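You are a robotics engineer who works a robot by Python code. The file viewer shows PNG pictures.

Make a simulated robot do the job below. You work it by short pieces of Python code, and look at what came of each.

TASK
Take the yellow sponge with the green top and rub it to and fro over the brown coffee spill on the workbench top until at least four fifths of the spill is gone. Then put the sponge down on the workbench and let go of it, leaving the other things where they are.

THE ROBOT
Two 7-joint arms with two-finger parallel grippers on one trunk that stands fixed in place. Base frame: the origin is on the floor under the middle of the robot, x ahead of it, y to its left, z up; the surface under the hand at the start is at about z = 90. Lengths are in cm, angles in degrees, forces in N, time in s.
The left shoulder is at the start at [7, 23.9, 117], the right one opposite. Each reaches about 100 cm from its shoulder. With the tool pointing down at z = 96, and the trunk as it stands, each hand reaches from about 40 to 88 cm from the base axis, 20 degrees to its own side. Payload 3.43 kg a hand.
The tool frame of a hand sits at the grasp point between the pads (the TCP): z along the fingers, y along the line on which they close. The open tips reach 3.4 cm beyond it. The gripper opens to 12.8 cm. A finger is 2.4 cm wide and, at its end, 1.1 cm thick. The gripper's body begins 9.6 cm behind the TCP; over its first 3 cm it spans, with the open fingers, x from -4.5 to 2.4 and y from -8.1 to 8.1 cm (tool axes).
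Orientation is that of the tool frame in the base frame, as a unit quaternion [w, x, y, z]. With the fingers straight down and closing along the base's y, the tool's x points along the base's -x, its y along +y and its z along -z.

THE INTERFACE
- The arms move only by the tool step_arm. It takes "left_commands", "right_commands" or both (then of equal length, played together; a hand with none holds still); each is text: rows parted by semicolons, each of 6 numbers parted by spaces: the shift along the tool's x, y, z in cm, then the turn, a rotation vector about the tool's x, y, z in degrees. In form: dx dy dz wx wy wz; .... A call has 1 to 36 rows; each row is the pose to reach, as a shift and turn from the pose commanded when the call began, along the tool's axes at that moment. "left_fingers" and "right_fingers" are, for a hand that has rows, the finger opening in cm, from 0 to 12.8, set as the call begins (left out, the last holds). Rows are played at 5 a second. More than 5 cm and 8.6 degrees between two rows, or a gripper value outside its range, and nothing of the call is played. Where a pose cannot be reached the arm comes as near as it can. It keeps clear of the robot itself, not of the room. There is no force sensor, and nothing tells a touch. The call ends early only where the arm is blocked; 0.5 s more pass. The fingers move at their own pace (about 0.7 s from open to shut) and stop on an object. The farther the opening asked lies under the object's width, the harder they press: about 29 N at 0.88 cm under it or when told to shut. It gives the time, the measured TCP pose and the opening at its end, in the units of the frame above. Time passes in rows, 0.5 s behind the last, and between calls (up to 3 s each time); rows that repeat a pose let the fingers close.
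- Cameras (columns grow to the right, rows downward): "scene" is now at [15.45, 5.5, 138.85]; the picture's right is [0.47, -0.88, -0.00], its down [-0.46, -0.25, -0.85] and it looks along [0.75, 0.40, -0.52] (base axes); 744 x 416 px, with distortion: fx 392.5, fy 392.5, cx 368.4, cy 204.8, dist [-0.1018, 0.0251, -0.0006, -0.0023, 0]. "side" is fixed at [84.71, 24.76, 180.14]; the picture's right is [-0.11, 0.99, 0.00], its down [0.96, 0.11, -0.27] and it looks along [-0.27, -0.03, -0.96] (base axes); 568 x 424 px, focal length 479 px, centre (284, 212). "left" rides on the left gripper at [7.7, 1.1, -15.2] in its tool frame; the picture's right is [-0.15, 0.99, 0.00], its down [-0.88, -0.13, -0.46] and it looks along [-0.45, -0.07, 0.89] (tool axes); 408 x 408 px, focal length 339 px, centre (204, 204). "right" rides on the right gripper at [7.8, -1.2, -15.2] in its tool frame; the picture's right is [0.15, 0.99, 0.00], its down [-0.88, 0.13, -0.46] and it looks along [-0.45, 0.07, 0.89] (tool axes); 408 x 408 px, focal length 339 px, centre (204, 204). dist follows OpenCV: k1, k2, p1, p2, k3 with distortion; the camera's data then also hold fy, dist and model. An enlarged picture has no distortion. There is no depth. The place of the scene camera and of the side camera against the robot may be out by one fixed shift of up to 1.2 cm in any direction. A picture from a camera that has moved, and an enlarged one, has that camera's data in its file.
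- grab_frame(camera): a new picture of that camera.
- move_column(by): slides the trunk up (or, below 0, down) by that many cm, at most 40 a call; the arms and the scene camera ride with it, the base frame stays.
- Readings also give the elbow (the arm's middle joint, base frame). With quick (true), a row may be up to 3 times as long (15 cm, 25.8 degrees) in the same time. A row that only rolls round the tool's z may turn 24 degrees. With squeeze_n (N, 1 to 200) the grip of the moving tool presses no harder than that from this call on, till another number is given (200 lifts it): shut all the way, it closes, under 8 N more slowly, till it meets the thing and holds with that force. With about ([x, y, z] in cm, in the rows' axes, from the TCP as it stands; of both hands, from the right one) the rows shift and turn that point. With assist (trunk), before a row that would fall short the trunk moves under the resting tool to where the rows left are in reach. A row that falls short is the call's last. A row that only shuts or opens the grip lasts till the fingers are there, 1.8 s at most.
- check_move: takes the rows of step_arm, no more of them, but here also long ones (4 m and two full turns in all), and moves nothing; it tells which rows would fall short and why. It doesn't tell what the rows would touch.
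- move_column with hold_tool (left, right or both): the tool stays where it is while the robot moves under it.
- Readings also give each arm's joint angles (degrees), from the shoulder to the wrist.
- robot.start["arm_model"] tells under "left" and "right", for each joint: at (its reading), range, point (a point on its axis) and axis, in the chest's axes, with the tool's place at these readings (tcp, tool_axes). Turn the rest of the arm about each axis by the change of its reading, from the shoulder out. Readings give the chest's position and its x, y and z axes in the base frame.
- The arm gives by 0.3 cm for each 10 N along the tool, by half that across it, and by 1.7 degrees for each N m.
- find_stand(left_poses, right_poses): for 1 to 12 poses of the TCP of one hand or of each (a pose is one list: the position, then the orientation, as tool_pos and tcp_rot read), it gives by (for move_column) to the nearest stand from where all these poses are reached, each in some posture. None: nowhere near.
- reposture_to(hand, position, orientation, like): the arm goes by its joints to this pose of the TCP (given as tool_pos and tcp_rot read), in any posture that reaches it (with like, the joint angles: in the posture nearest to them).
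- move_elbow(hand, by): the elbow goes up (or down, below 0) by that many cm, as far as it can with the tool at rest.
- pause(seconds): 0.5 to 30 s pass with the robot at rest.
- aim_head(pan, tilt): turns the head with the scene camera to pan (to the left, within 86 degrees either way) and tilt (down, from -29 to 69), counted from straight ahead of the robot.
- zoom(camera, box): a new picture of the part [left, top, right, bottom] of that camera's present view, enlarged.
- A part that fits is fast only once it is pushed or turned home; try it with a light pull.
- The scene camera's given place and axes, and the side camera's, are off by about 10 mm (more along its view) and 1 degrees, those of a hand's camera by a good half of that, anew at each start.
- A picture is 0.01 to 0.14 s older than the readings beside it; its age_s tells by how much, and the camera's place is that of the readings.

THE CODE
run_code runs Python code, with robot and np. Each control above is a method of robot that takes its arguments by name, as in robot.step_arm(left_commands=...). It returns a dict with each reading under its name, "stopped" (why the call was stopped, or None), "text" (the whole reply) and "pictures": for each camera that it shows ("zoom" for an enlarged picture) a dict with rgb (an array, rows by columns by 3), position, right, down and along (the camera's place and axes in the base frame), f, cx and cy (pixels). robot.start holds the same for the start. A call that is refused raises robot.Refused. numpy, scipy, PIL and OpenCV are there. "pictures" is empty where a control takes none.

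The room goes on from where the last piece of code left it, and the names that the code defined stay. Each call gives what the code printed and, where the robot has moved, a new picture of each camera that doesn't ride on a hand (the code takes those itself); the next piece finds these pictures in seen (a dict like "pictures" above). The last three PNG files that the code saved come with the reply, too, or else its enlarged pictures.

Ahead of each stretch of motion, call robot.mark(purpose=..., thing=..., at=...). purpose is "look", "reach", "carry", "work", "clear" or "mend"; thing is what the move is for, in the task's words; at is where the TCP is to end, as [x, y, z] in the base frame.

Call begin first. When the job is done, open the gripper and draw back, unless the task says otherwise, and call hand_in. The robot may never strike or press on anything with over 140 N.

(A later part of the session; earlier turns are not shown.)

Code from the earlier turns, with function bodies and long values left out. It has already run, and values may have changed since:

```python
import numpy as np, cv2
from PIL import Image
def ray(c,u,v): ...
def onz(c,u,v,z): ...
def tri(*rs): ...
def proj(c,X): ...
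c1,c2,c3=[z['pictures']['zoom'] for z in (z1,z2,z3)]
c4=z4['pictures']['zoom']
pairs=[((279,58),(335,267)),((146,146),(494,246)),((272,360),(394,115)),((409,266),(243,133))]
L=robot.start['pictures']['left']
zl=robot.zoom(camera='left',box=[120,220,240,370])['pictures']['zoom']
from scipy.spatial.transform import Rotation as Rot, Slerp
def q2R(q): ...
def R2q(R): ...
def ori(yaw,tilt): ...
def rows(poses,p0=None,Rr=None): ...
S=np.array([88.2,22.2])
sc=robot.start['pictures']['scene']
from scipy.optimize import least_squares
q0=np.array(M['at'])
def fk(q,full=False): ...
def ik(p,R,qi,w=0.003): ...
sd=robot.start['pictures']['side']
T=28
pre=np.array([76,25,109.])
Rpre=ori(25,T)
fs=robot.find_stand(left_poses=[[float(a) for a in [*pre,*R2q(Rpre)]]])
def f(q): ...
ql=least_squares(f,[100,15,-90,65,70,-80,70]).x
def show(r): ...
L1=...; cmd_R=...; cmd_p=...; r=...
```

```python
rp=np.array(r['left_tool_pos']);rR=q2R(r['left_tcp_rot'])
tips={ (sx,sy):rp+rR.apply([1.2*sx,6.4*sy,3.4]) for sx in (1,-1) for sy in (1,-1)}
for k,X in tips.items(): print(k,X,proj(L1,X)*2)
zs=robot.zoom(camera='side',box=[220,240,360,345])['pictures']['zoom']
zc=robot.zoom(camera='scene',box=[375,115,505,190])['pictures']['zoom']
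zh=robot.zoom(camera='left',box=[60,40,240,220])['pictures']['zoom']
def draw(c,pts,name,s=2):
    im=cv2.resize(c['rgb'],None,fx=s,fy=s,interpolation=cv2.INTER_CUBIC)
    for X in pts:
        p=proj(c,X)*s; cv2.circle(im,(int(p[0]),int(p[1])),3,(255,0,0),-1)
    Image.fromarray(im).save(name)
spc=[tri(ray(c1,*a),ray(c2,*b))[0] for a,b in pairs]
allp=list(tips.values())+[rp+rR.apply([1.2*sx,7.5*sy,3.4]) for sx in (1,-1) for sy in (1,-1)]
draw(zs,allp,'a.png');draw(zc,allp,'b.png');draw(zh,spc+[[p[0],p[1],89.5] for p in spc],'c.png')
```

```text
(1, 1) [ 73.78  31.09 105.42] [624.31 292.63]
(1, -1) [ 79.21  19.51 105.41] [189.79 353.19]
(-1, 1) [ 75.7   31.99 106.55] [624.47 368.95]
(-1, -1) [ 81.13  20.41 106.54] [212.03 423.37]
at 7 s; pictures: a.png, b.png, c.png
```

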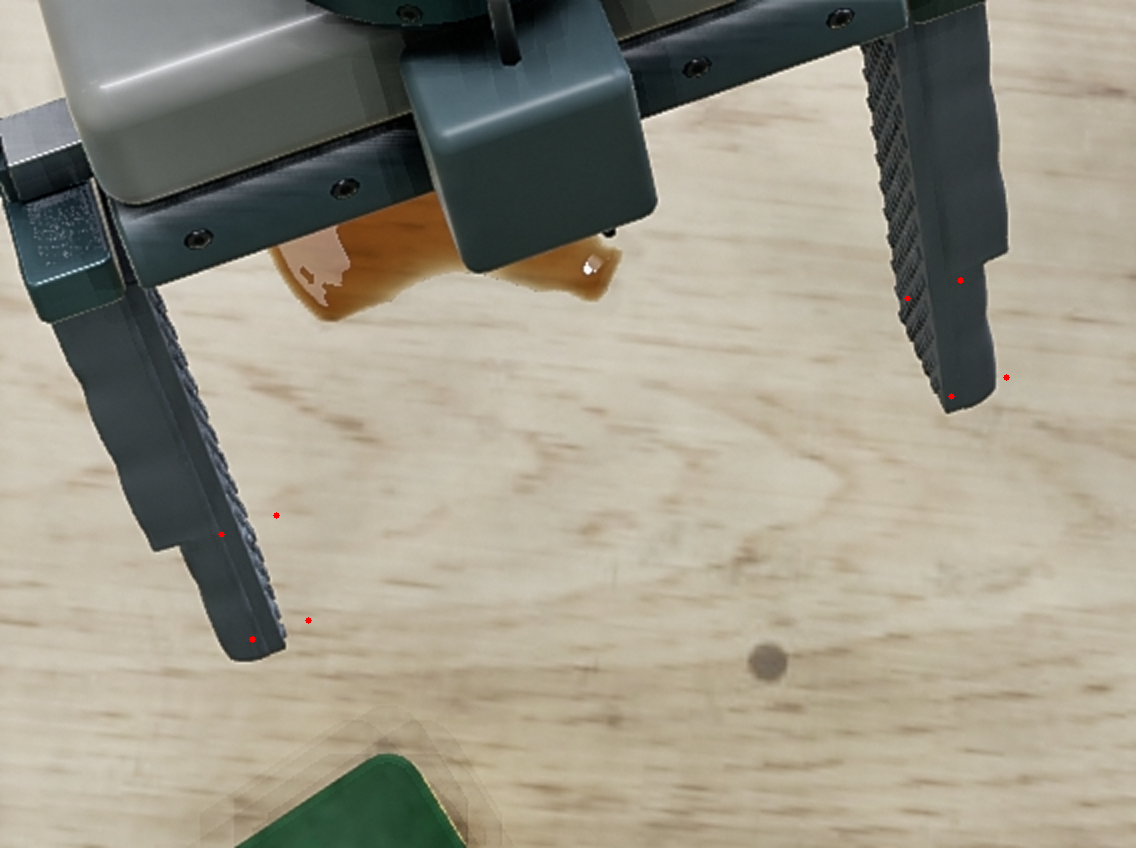

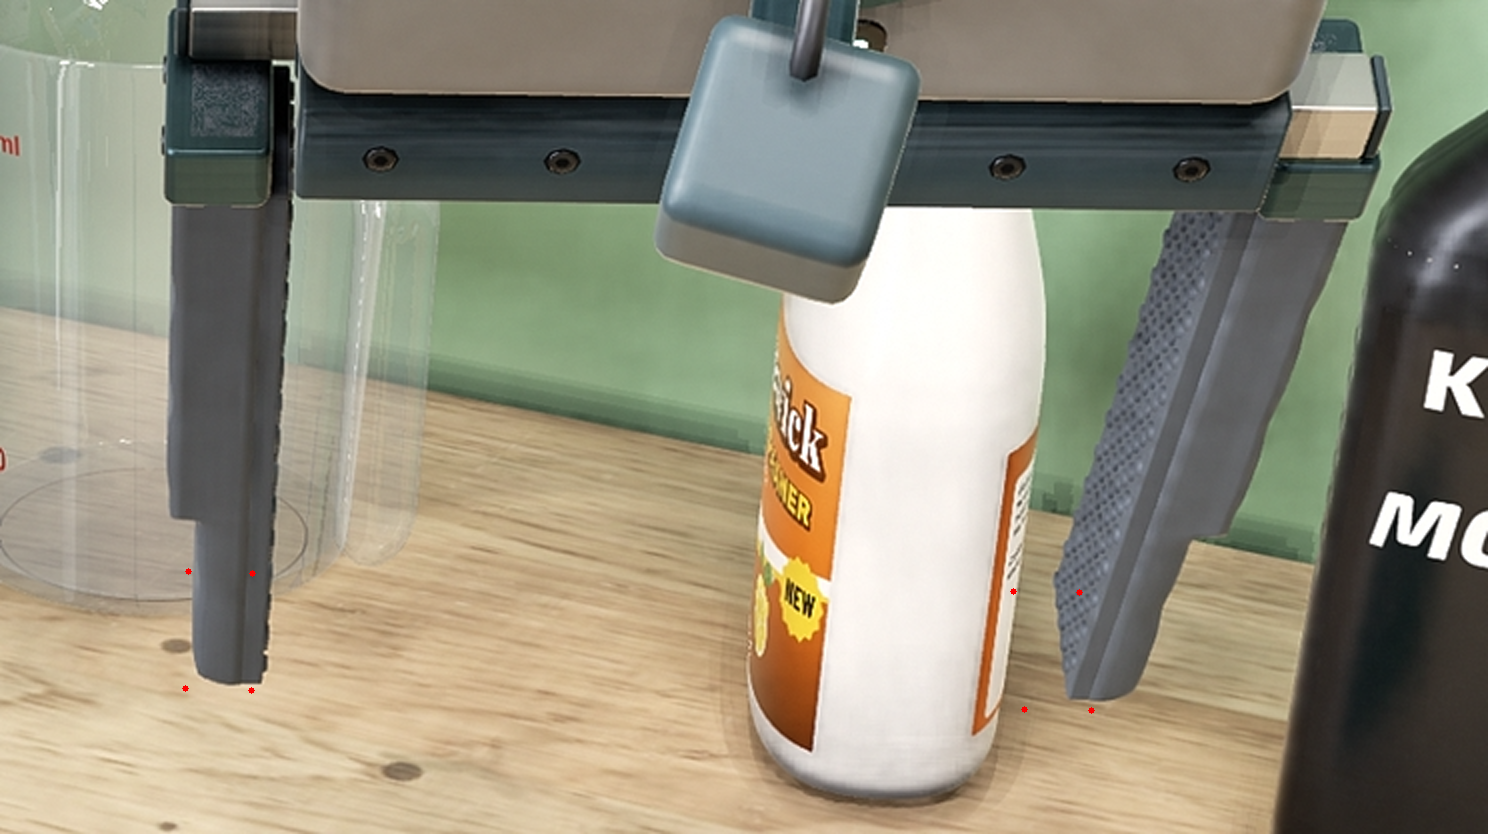

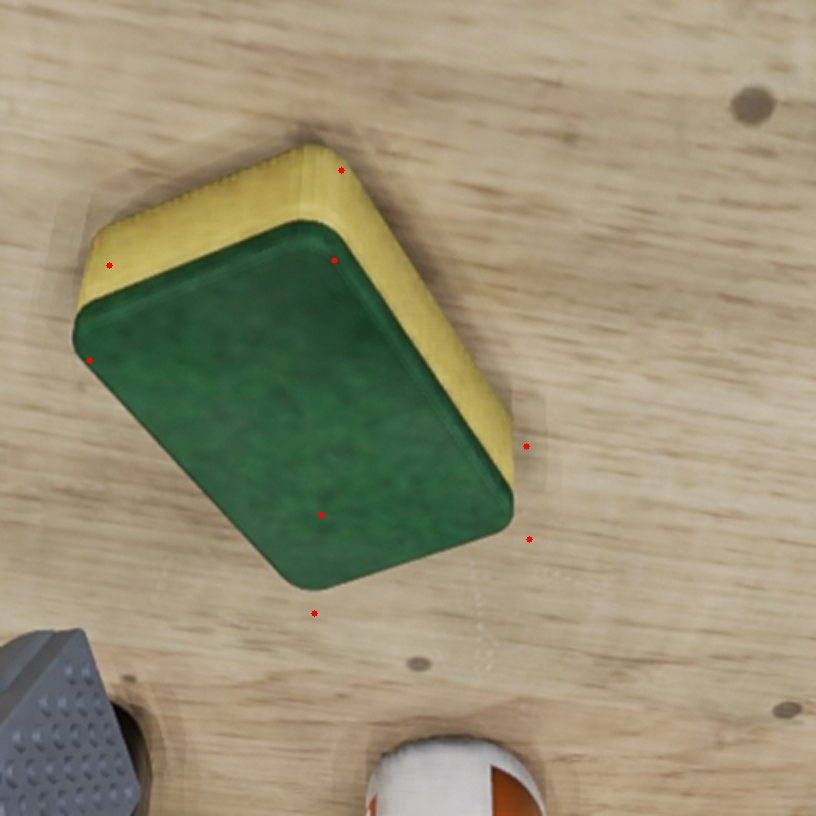

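```python
def adj(c,e):
    B=np.array([c['right'],c['down'],c['along']]).T
    Bn=B@Rot.from_rotvec(e[3:],degrees=True).as_matrix()
    d=dict(c); d['position']=np.array(c['position'])+B@e[:3]; d['right'],d['down'],d['along']=Bn.T
    return d
CI={'side':0,'scene':1,'left':2,'right':3}
obs=[] # (camname, cam, pointname, u,v)
def O(n,c,p,u,v,s=1): obs.append((n,c,p,u/s,v/s))
for k,uv in {(1,1):(637,290),(-1,1):(636,368),(1,-1):(157,358),(-1,-1):(181,430)}.items(): O('left',L1,k,*uv,2)
O('side',zs,(-1,1),947,412,2);O('side',zs,(-1,-1),287,647,2)
O('scene',zc,(1,1),263,683,2);O('scene',zc,(1,-1),1069,698,2);O('scene',zc,(-1,-1),1055,580,2)
O('side',zs,'kA',768,662,2);O('left',zh,'kA',752,105,2);O('left',zl,'kA',671,471,2);O('scene',c2,'kA',80,314)
O('left',zh,'kB',418,664,2);O('scene',c2,'kB',332,93)
O('left',zh,'kC',787,710,2);O('scene',zc,'kC',402,771,2);O('scene',c2,'kC',72,33)
O('side',c3,'k1',388,157);O('scene',c4,'k1',181,206);O('left',zl,'k1',470,161,2)
O('side',c3,'k2',215,303);O('scene',c4,'k2',470,139);O('left',zl,'k2',307,355,2)
O('side',c3,'k3',371,292);O('scene',c4,'k3',259,100);O('left',zl,'k3',494,305,2)
for i,((a,b),h) in enumerate(zip(pairs,[(320,228),(68,335),(303,597),(522,517)])):
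    O('side',c1,'s%d'%i,*a);O('scene',c2,'s%d'%i,*b);O('left',zh,'s%d'%i,*h,2)
names=sorted({o[2] for o in obs if isinstance(o[2],str)})
def unpack(x):
    E=x[:24].reshape(4,6); zt,zs_,gap,tl=x[24:28]; P={}
    for i,n in enumerate(names): P[n]=np.array([*x[28+2*i:30+2*i], zt if n[0]=='k' else zs_])
    for sx in (1,-1):
        for sy in (1,-1): P[(sx,sy)]=rp+rR.apply([1.2*sx,gap/2*sy,tl])
    return E,P
def res(x):
    E,P=unpack(x);o=[]
    for n,c,p,u,v in obs:
        ca=adj(c,E[CI[n]]); dist=np.linalg.norm(P[p]-ca['position'])
        o+=list((proj(ca,P[p])-[u,v])/c['f']*dist/(0.08 if (isinstance(p,tuple) or p in('kA','kB','kC')) else 0.15))
    sg=np.array([[.7,.7,1,.6,.6,.6]]*2+[[.35,.35,.5,.35,.35,.35]]*2)
    return np.r_[o,(E/sg).ravel(),(x[26]-12.9)/0.3,(x[27]-3.4)/0.1]
x0=np.r_[np.zeros(24),89.5,92.7,12.8,3.4,np.concatenate([onz(*[(o[1],o[3],o[4]) for o in obs if o[2]==n][0],90)[:2] for n in names])]
sol=least_squares(res,x0);E,P=unpack(sol.x)
cov=np.linalg.inv(sol.jac.T@sol.jac)
print(E,sol.x[24:28],np.sqrt(np.diag(cov))[24:28]);print(P);print(sol.fun.round(1))
sp=np.array([P['s%d'%i] for i in range(4)]);print(sp.mean(0));d=(sp[3]-sp[0]+sp[2]-sp[1])/2;print(np.degrees(np.arctan2(d[1],d[0])),np.linalg.norm(d),np.linalg.norm(sp[0]-sp[1]))
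```

```text
[[ 0.17 -0.12 -0.4   0.3   0.07  0.13]
 [-0.12 -0.07  0.29 -0.12 -0.22  0.2 ]
 [ 0.17 -0.18  1.14 -0.23  0.38  0.09]
 [-0.    0.    0.   -0.   -0.    0.  ]] [89.61 92.71 13.26  3.35] [0.22 0.2  0.09 0.1 ]
{'k1': array([66.16, 25.57, 89.61]), 'k2': array([72.87, 19.17, 89.61]), 'k3': array([71.71, 25.42, 89.61]), 'kA': array([79.52, 30.14, 89.61]), 'kB': array([99.1 , 27.03, 89.61]), 'kC': array([98.86, 38.76, 89.61]), 's0': array([82.37, 21.96, 92.71]), 's1': array([86.15, 17.41, 92.71]), 's2': array([93.12, 23.03, 92.71]), 's3': array([89.26, 27.68, 92.71]), (1, 1): array([ 73.66,  31.29, 105.47]), (1, -1): array([ 79.29,  19.29, 105.46]), (-1, 1): array([ 75.58,  32.19, 106.59]), (-1, -1): array([ 81.21,  20.19, 106.58])}
[-0.4 -0.4 -0.3  0.7  0.1 -0.8  0.6 -0.   0.5  0.4 -0.3 -0.2 -0.2 -0.4
 -0.1  0.   0.3 -0.1 -0.1 -0.8  0.2  0.4  0.4  0.6  0.3  0.3  0.   0.1
  0.   0.1  0.1 -0.3 -0.2 -0.3  0.3 -0.1  0.3  0.4  0.6  0.2  0.2 -0.7
 -0.1  0.5 -0.5  0.3 -0.3 -0.1  0.2  0.1  0.4 -0.   0.1 -0.3 -0.4 -0.4
 -0.4 -0.5 -0.1  0.2 -0.3  0.2 -0.8 -0.2 -0.6 -0.1  0.1  0.5 -0.3  0.7
 -0.3 -0.2  0.2 -0.3  0.4  0.4  0.2  0.6  0.2 -0.2 -0.4  0.5  0.1  0.2
 -0.2 -0.1  0.3 -0.2 -0.4  0.3  0.5 -0.5  2.3 -0.7  1.1  0.2 -0.   0.
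  0.  -0.  -0.   0.   1.2 -0.5]
[87.72 22.52 92.71]
39.266899616879115 8.95509592215564 5.908398960363343
at 7 s; pictures: none, as the robot has not moved
```

```python
ZT=89.6; S=np.array([87.72,22.52]); YAW=39.3; u=np.array([np.cos(np.radians(YAW)),np.sin(np.radians(YAW))])
Rg=ori(YAW,T); g=np.array([*(S-1.15*u),93.95])
def bez(ps,s):
    ps=[np.array(p,float) for p in ps]
    while len(ps)>1: ps=[a+(b-a)*s for a,b in zip(ps[:-1],ps[1:])]
    return ps[0]
def ease(s): return 0.5-0.5*np.cos(np.pi*s)
def path(ps,Ra,Rb,n,r0=0,r1=1):
    sl=Slerp([0,1],Rot.concatenate([Ra,Rb])); out=[]
    for i in range(1,n+1):
        s=0.75*ease(i/n)+0.25*i/n
        out.append((bez(ps,s),sl(float(np.clip((s-r0)/(r1-r0),0,1)))))
    return out
def go(poses,**k):
    global cmd_p,cmd_R,r
    r=robot.step_arm(left_commands=rows(poses),**k)
    if r['stopped'] is None: cmd_p,cmd_R=np.array(poses[-1][0],float),poses[-1][1]
    print('stopped:',r['stopped'],'| t',r['t'],'pos',r['left_tool_pos'],'err',np.array(r['left_tool_pos'])-poses[-1][0],'rot err',(poses[-1][1].inv()*q2R(r['left_tcp_rot'])).as_rotvec(degrees=True),'open',r['left_opening'],'q',r['left_joint angles'],'chest',r['chest position'])
    return r
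P1=path([cmd_p,g+[-3.2,-0.5,9],g],cmd_R,Rg,10,0,0.75)
ck=robot.check_move(left_commands=rows(P1));print(ck['text'])
```

```text
every row is in reach
at 7 s; pictures: scene, side
```

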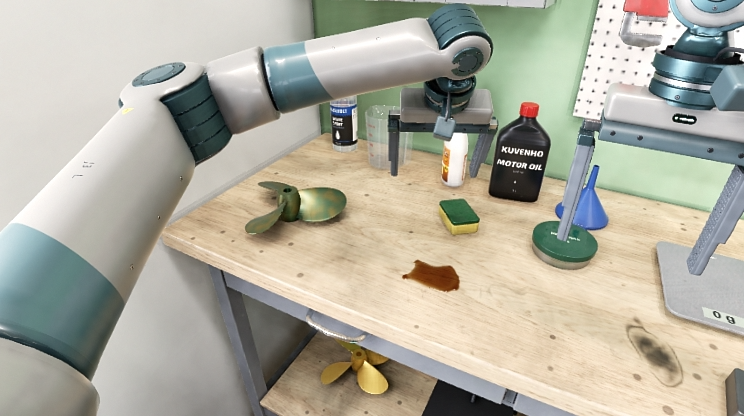

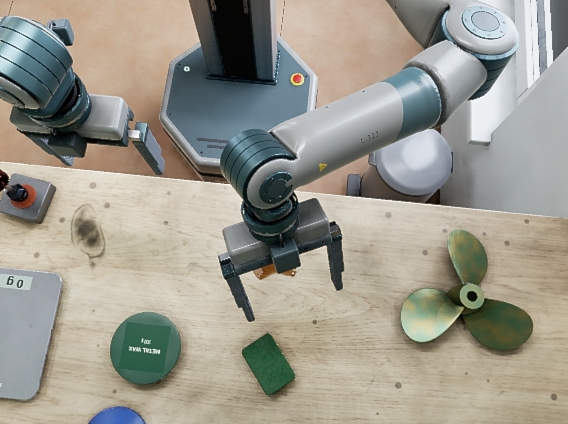

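```python
robot.mark(purpose='reach',thing='yellow sponge with the green top',at=[float(a) for a in g])
go(P1,left_fingers=9.5)
L2=robot.grab_frame(camera='left')['pictures']['left']
draw(adj(L2,E[2]),list(sp)+[[p[0],p[1],ZT] for p in sp],'a.png')
zc2=robot.zoom(camera='scene',box=[415,175,505,250])['pictures']['zoom']; Image.fromarray(zc2['rgb']).save('b.png')
zs2=robot.zoom(camera='side',box=[215,310,325,410])['pictures']['zoom']; Image.fromarray(zs2['rgb']).save('c.png')
```

```text
stopped: None | t 9.5 pos [86.88, 21.65, 93.88] err [ 0.05 -0.14 -0.07] rot err [-0.33  0.    0.01] open 9.48 q [89.1, 16.0, -91.1, 53.6, 62.4, -82.4, 79.2] chest [0.57, 0.19, 116.92]
at 9 s; pictures: scene, side, a.png, b.png, c.png
```

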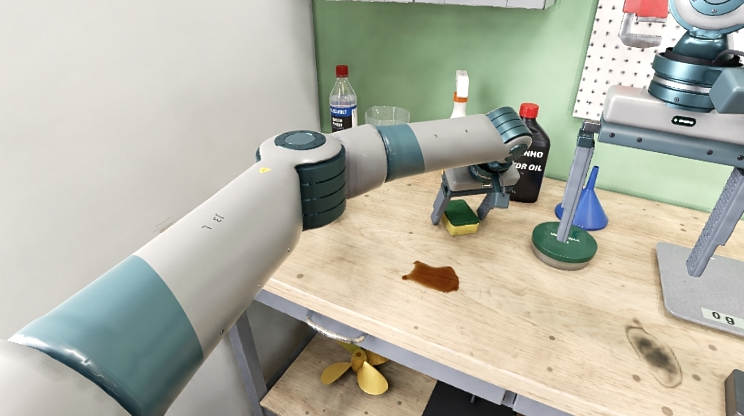

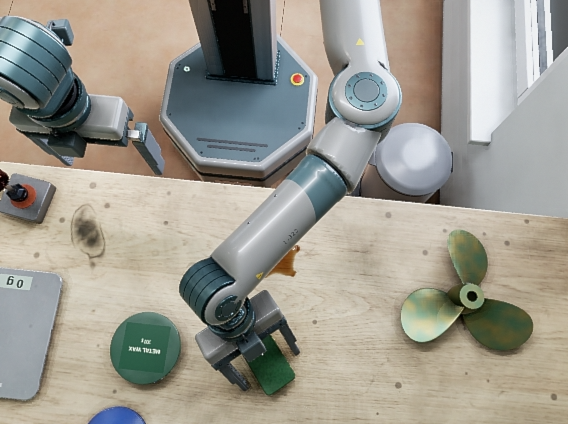

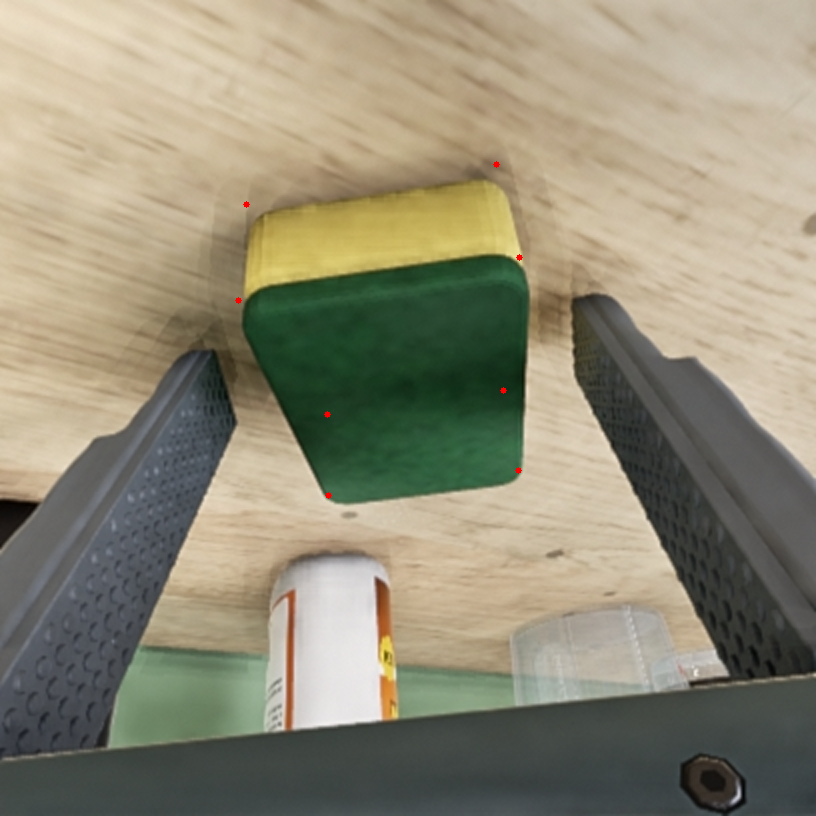

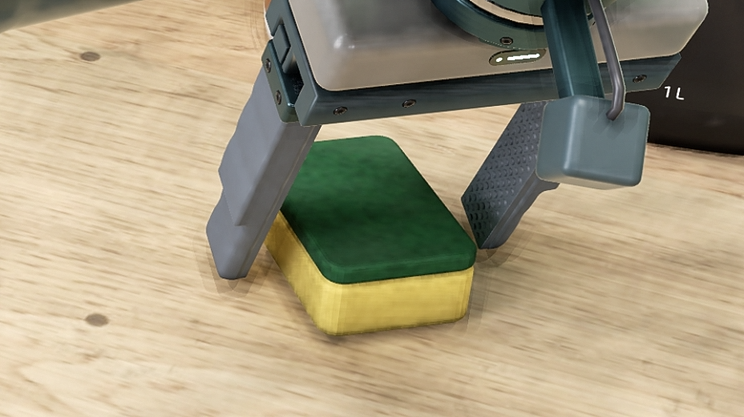

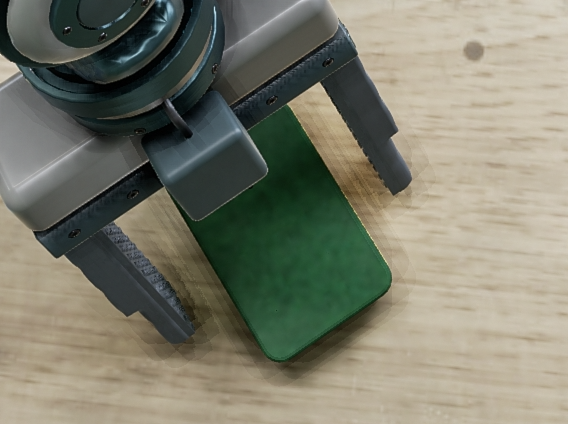

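```python
robot.mark(purpose='reach',thing='yellow sponge with the green top',at=[float(a) for a in g])
go([(cmd_p,cmd_R)],left_fingers=4.6)
L3=robot.grab_frame(camera='left')['pictures']['left']
draw(adj(L3,E[2]),[],'a.png')
zc3=robot.zoom(camera='scene',box=[415,175,505,250])['pictures']['zoom']; Image.fromarray(zc3['rgb']).save('b.png')
```

```text
stopped: None | t 10.2 pos [86.83, 21.67, 93.89] err [-0.   -0.12 -0.06] rot err [-0.33  0.    0.01] open 4.77 q [89.0, 16.1, -91.1, 53.8, 62.4, -82.5, 79.3] chest [0.56, 0.2, 116.92]
at 10 s; pictures: scene, side, a.png, b.png
```

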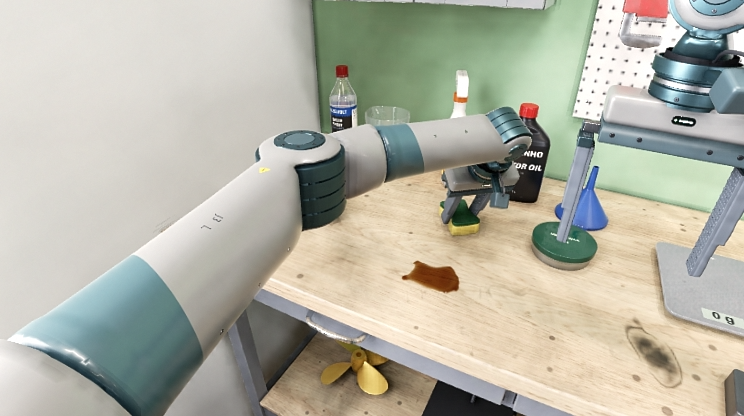

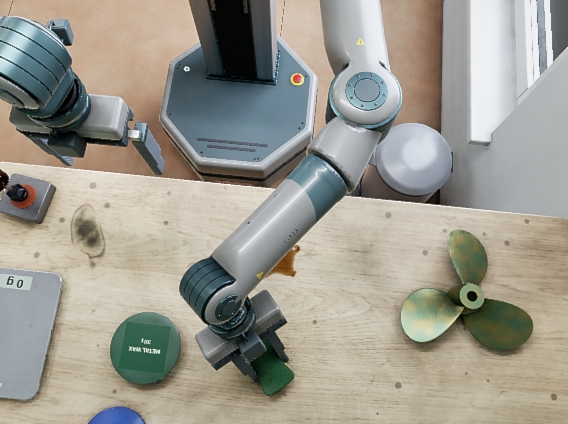

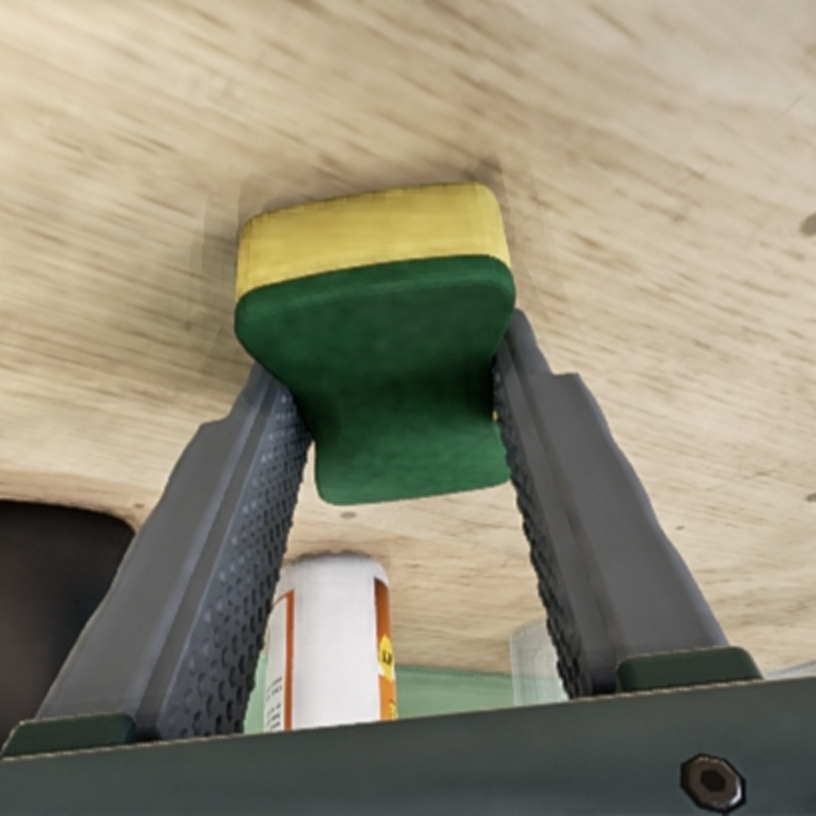

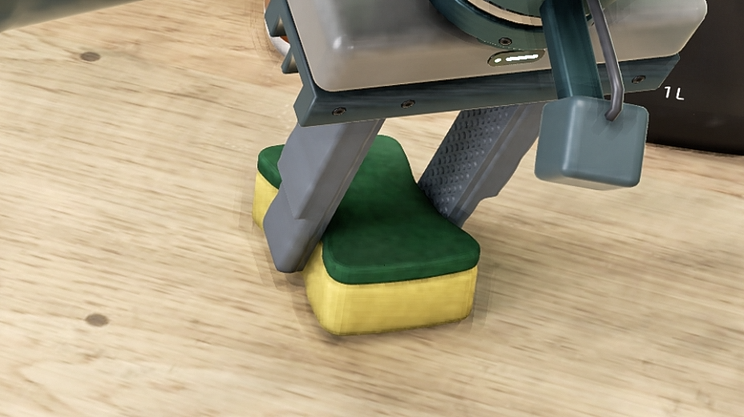

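```python
Rw=ori(0,T); XW=68.3; ZW=93.55
w0=np.array([XW,29.5,ZW])
P2=[(cmd_p,cmd_R)]+path([g,g+[-1.5,0,6],w0+[1,0,6],w0],Rg,Rw,13,0.1,0.88)
def strokes(ys,y0,x=XW,z=ZW,n=5,x0=None):
    out=[]
    for y in ys:
        for i in range(1,n+1):
            s=0.6*ease(i/n)+0.4*i/n; out.append((np.array([x,y0+(y-y0)*s,z]),Rw))
        y0=y
    return out
ck=robot.check_move(left_commands=rows(P2+strokes([14.5,29.5],29.5)));print(ck['text'])
if 'every row' in ck['text']:
    robot.mark(purpose='carry',thing='yellow sponge with the green top',at=[float(a) for a in w0])
    go(P2,left_fingers=4.0)
    L4=robot.grab_frame(camera='left')['pictures']['left']
    draw(L4,[],'a.png')
    zc4=robot.zoom(camera='scene',box=[345,215,475,305])['pictures']['zoom']; Image.fromarray(zc4['rgb']).save('b.png')
```

```text
every row is in reach
stopped: None | t 14.2 pos [68.38, 29.47, 93.87] err [ 0.08 -0.03  0.32] rot err [ 0.11 -0.13 -0.03] open 4.25 q [87.0, 52.4, -89.7, 109.4, 63.1, -73.7, 60.7] chest [0.51, 0.11, 117.14]
at 14 s; pictures: scene, side, a.png, b.png
```

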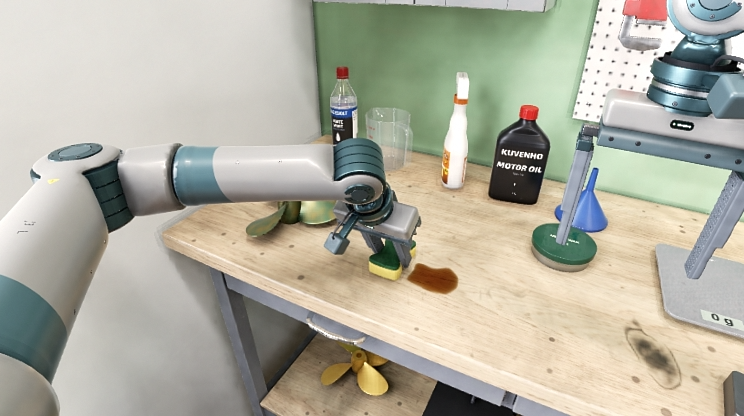

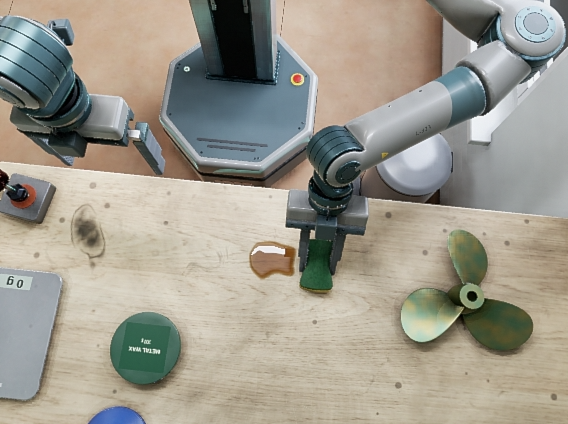

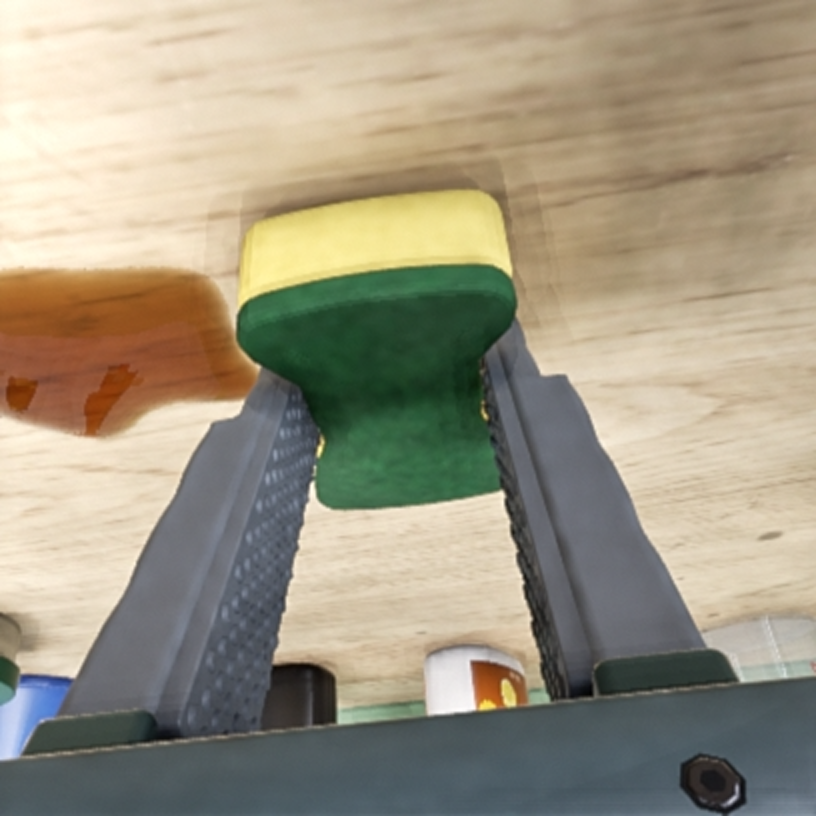

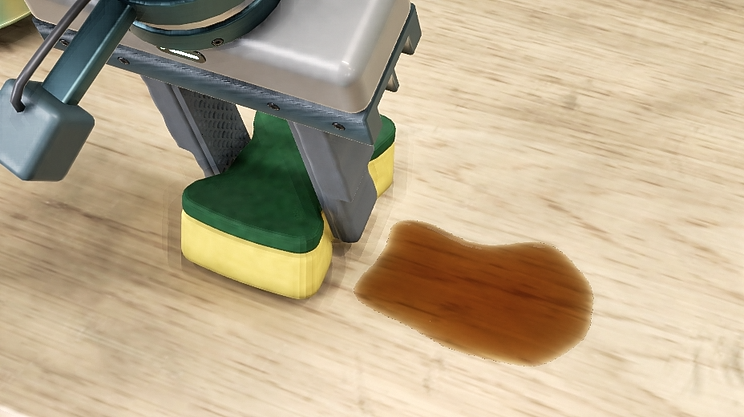

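```python
robot.mark(purpose='work',thing='brown coffee spill',at=[XW,29.5,ZW])
go(strokes([14.5,28,14.5,29.5],29.5,n=7))
def look():
    Lx=robot.grab_frame(camera='left')['pictures']['left']; draw(Lx,[],'a.png')
    a=robot.zoom(camera='scene',box=[345,215,505,320])['pictures']['zoom']; Image.fromarray(a['rgb']).save('b.png')
    b=robot.zoom(camera='side',box=[200,205,360,325])['pictures']['zoom']; Image.fromarray(b['rgb']).save('c.png')
    return Lx,a,b
v1=look()
```

```text
stopped: None | t 20.4 pos [68.23, 29.27, 93.74] err [-0.07 -0.23  0.19] rot err [ 0.39 -0.02  0.14] open 4.27 q [88.9, 52.4, -91.5, 109.5, 64.2, -73.0, 61.0] chest [0.44, 0.09, 116.74]
at 20 s; pictures: scene, side, a.png, b.png, c.png
```

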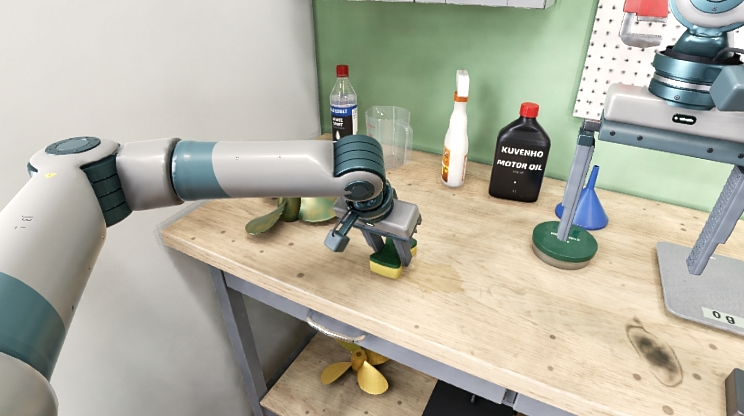

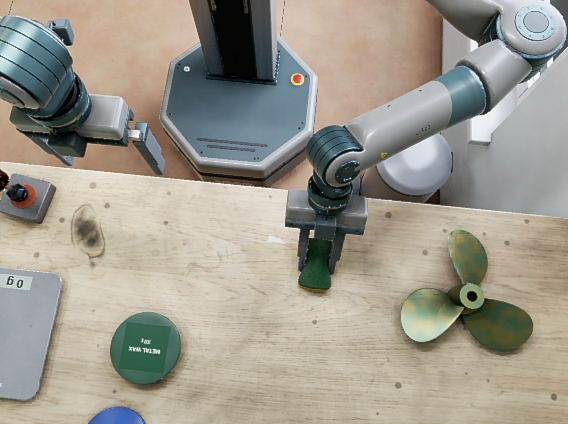

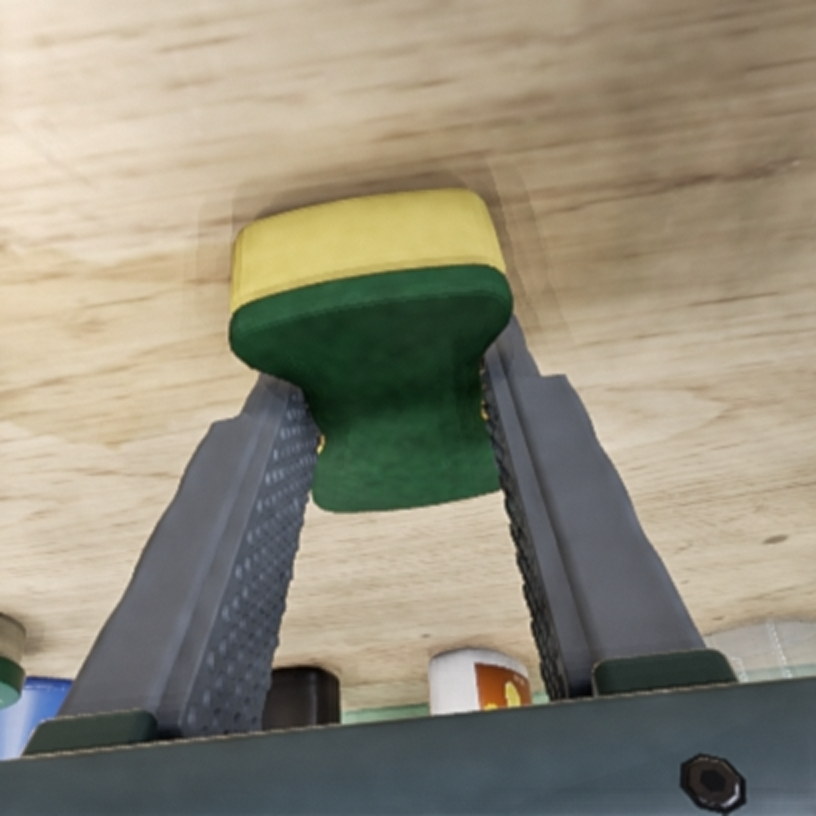

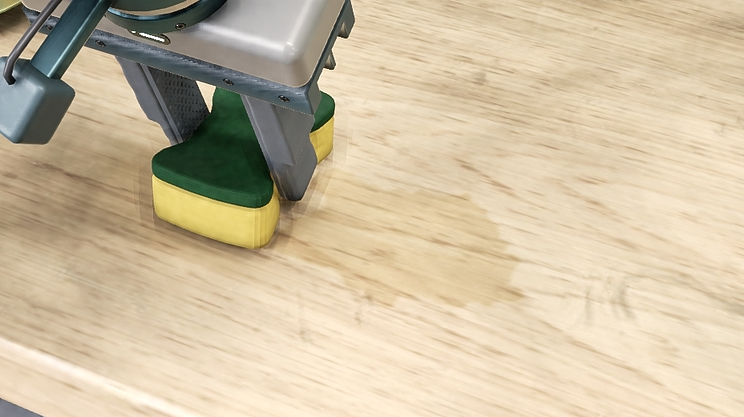

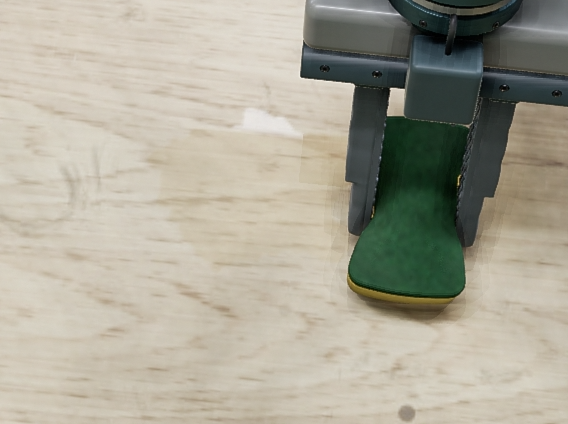

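```python
def rect(c,e,x0=58,x1=82,y0=5,y1=40,res=20):
    ca=adj(c,e); xs=np.linspace(x1,x0,(x1-x0)*res); ys=np.linspace(y1,y0,(y1-y0)*res)
    X,Y=np.meshgrid(xs,ys,indexing='ij'); Q=np.stack([X,Y,np.full_like(X,ZT)],-1)-ca['position']
    x=Q@ca['right']/(Q@ca['along']); y=Q@ca['down']/(Q@ca['along'])
    if ca.get('dist') is not None:
        k1,k2,p1,p2,k3=ca['dist'];r2=x*x+y*y;s=1+k1*r2+k2*r2**2
        x,y=x*s+2*p1*x*y+p2*(r2+2*x*x),y*s+p1*(r2+2*y*y)+2*p2*x*y
    return cv2.remap(c['rgb'],(ca['cx']+ca['f']*x-.5).astype('f4'),(ca['cy']+ca['f']*y-.5).astype('f4'),cv2.INTER_LINEAR),X,Y
def tint(im):
    f=cv2.GaussianBlur(im.astype('f4'),(0,0),3)+1; return np.log(f[...,0]/f[...,2])
def report(c,name='a.png'):
    A,X,Y=rect(sc,E[1]);B,_,_=rect(c,E[1])
    ta,tb=tint(A),tint(B); ref=(X>76)&(Y<20)&(Y>10)
    ta-=np.median(ta[ref]);tb-=np.median(tb[ref])
    m=ta>0.5; print('spill area',m.sum()/400,'start tint',np.median(ta[m]),'now',np.median(tb[m]),np.percentile(tb[m],[10,90]))
    vis=cv2.applyColorMap(np.clip((tb+0.05)/0.3*255,0,255).astype('u1'),cv2.COLORMAP_VIRIDIS)[...,::-1]
    visa=cv2.applyColorMap(np.clip((ta+0.05)/0.3*255,0,255).astype('u1'),cv2.COLORMAP_VIRIDIS)[...,::-1]
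    Image.fromarray(np.vstack([np.hstack([A,B]),np.hstack([visa,vis])])).save(name)
report(seen['scene'])
```

```text
spill area 49.71 start tint 1.7859036 now 0.08428639 [0.06 0.12]
at 20 s; pictures: a.png
```

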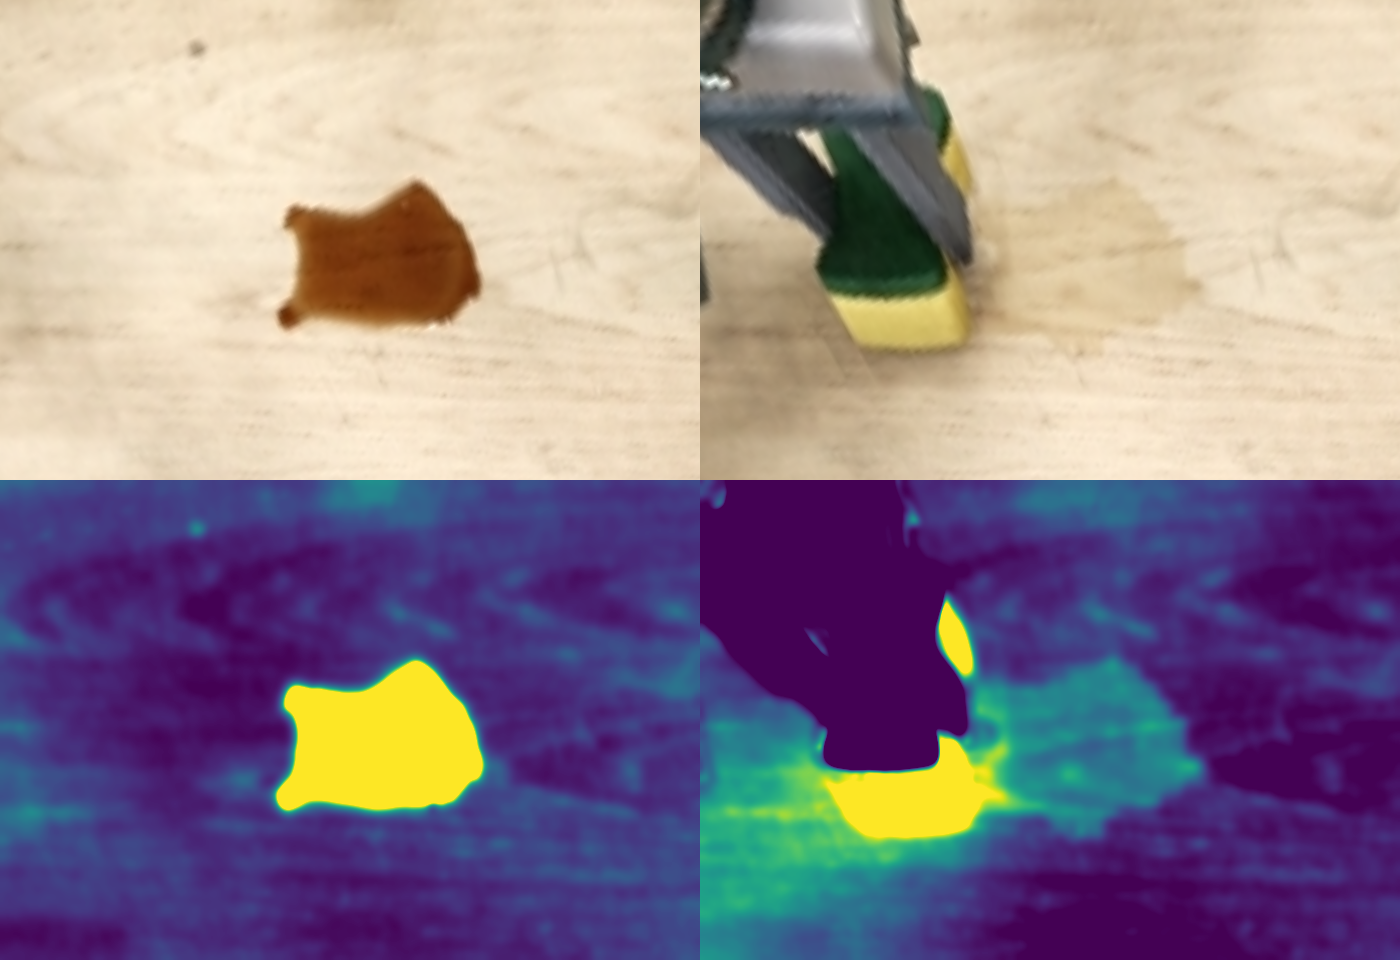

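```python
robot.mark(purpose='work',thing='brown coffee spill',at=[XW,29.5,93.45])
go(strokes([13.8,28,13.8,29.5],29.5,n=7,z=93.45))
v2=look()
report(robot.grab_frame(camera='scene')['pictures']['scene'])
```

```text
stopped: None | t 26.4 pos [68.2, 29.23, 93.69] err [-0.1  -0.27  0.24] rot err [ 0.39 -0.02  0.14] open 4.27 q [88.2, 52.4, -90.7, 109.5, 64.0, -73.3, 60.8] chest [0.43, 0.08, 116.7]
spill area 49.71 start tint 1.7859036 now 0.038103014 [0.02 0.07]
at 26 s; pictures: scene, side, b.png, c.png, a.png
```

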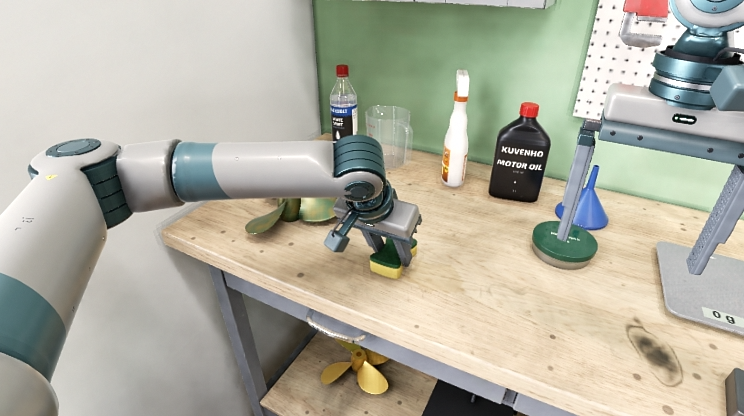

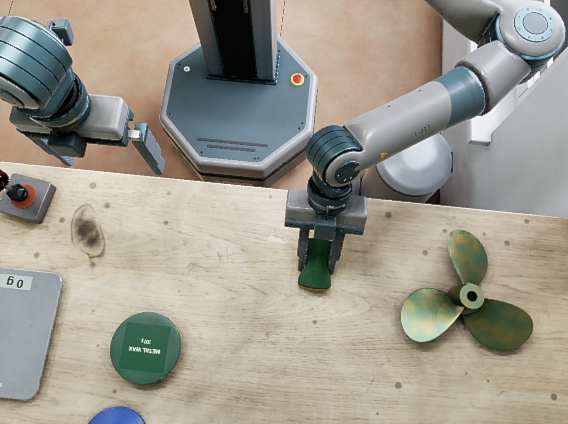

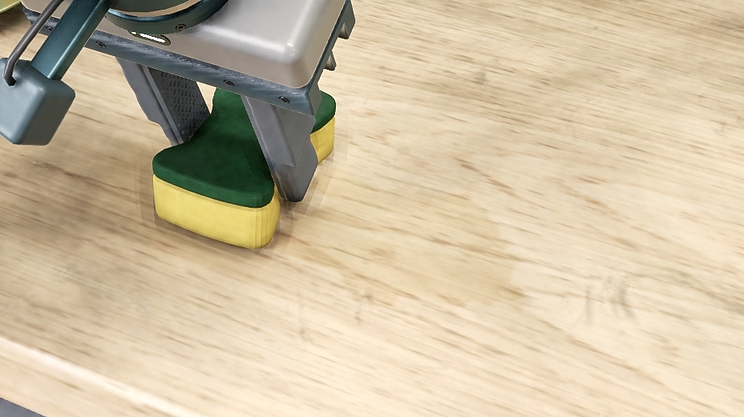

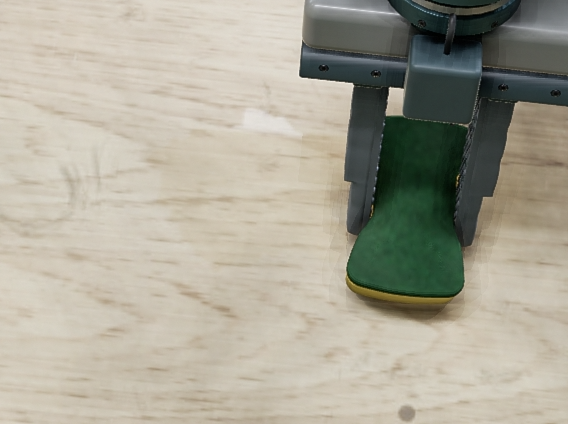

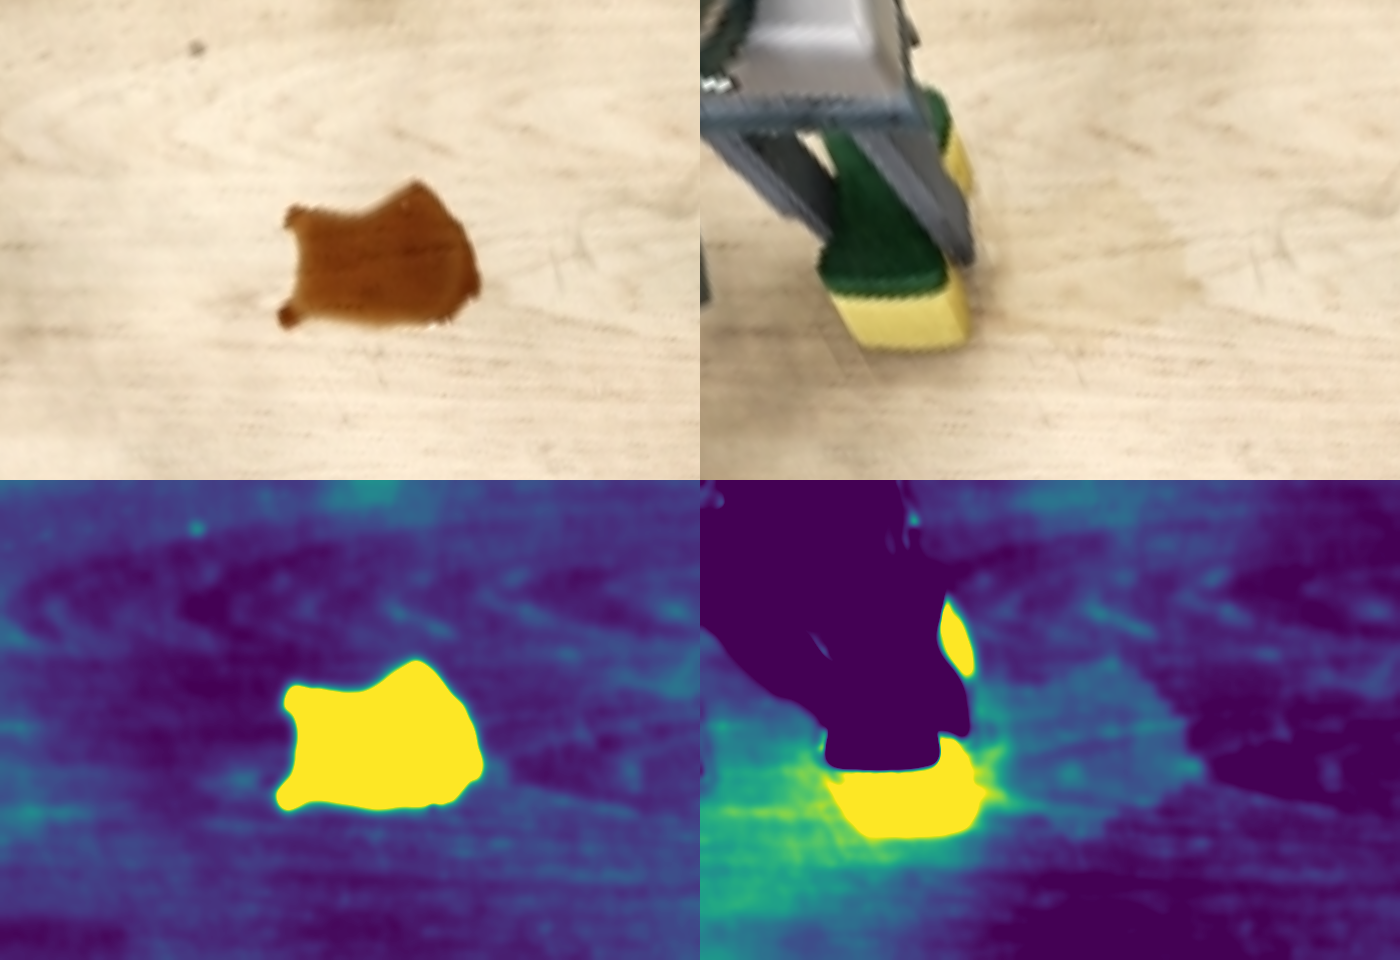

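```python
robot.mark(purpose='work',thing='brown coffee spill',at=[XW,29.0,93.45])
go(strokes([13.8,27.5,13.8,29.0],29.5,n=6,z=93.45))
v3=look()
report(robot.grab_frame(camera='scene')['pictures']['scene'])
```

```text
stopped: None | t 31.8 pos [68.21, 28.86, 93.65] err [-0.09 -0.14  0.2 ] rot err [ 0.36 -0.02  0.03] open 4.27 q [88.6, 51.9, -91.4, 109.7, 63.9, -73.3, 61.7] chest [0.44, 0.08, 116.79]
spill area 49.71 start tint 1.7859036 now 0.010478437 [-0.01  0.06]
at 32 s; pictures: scene, side, b.png, c.png, a.png
```

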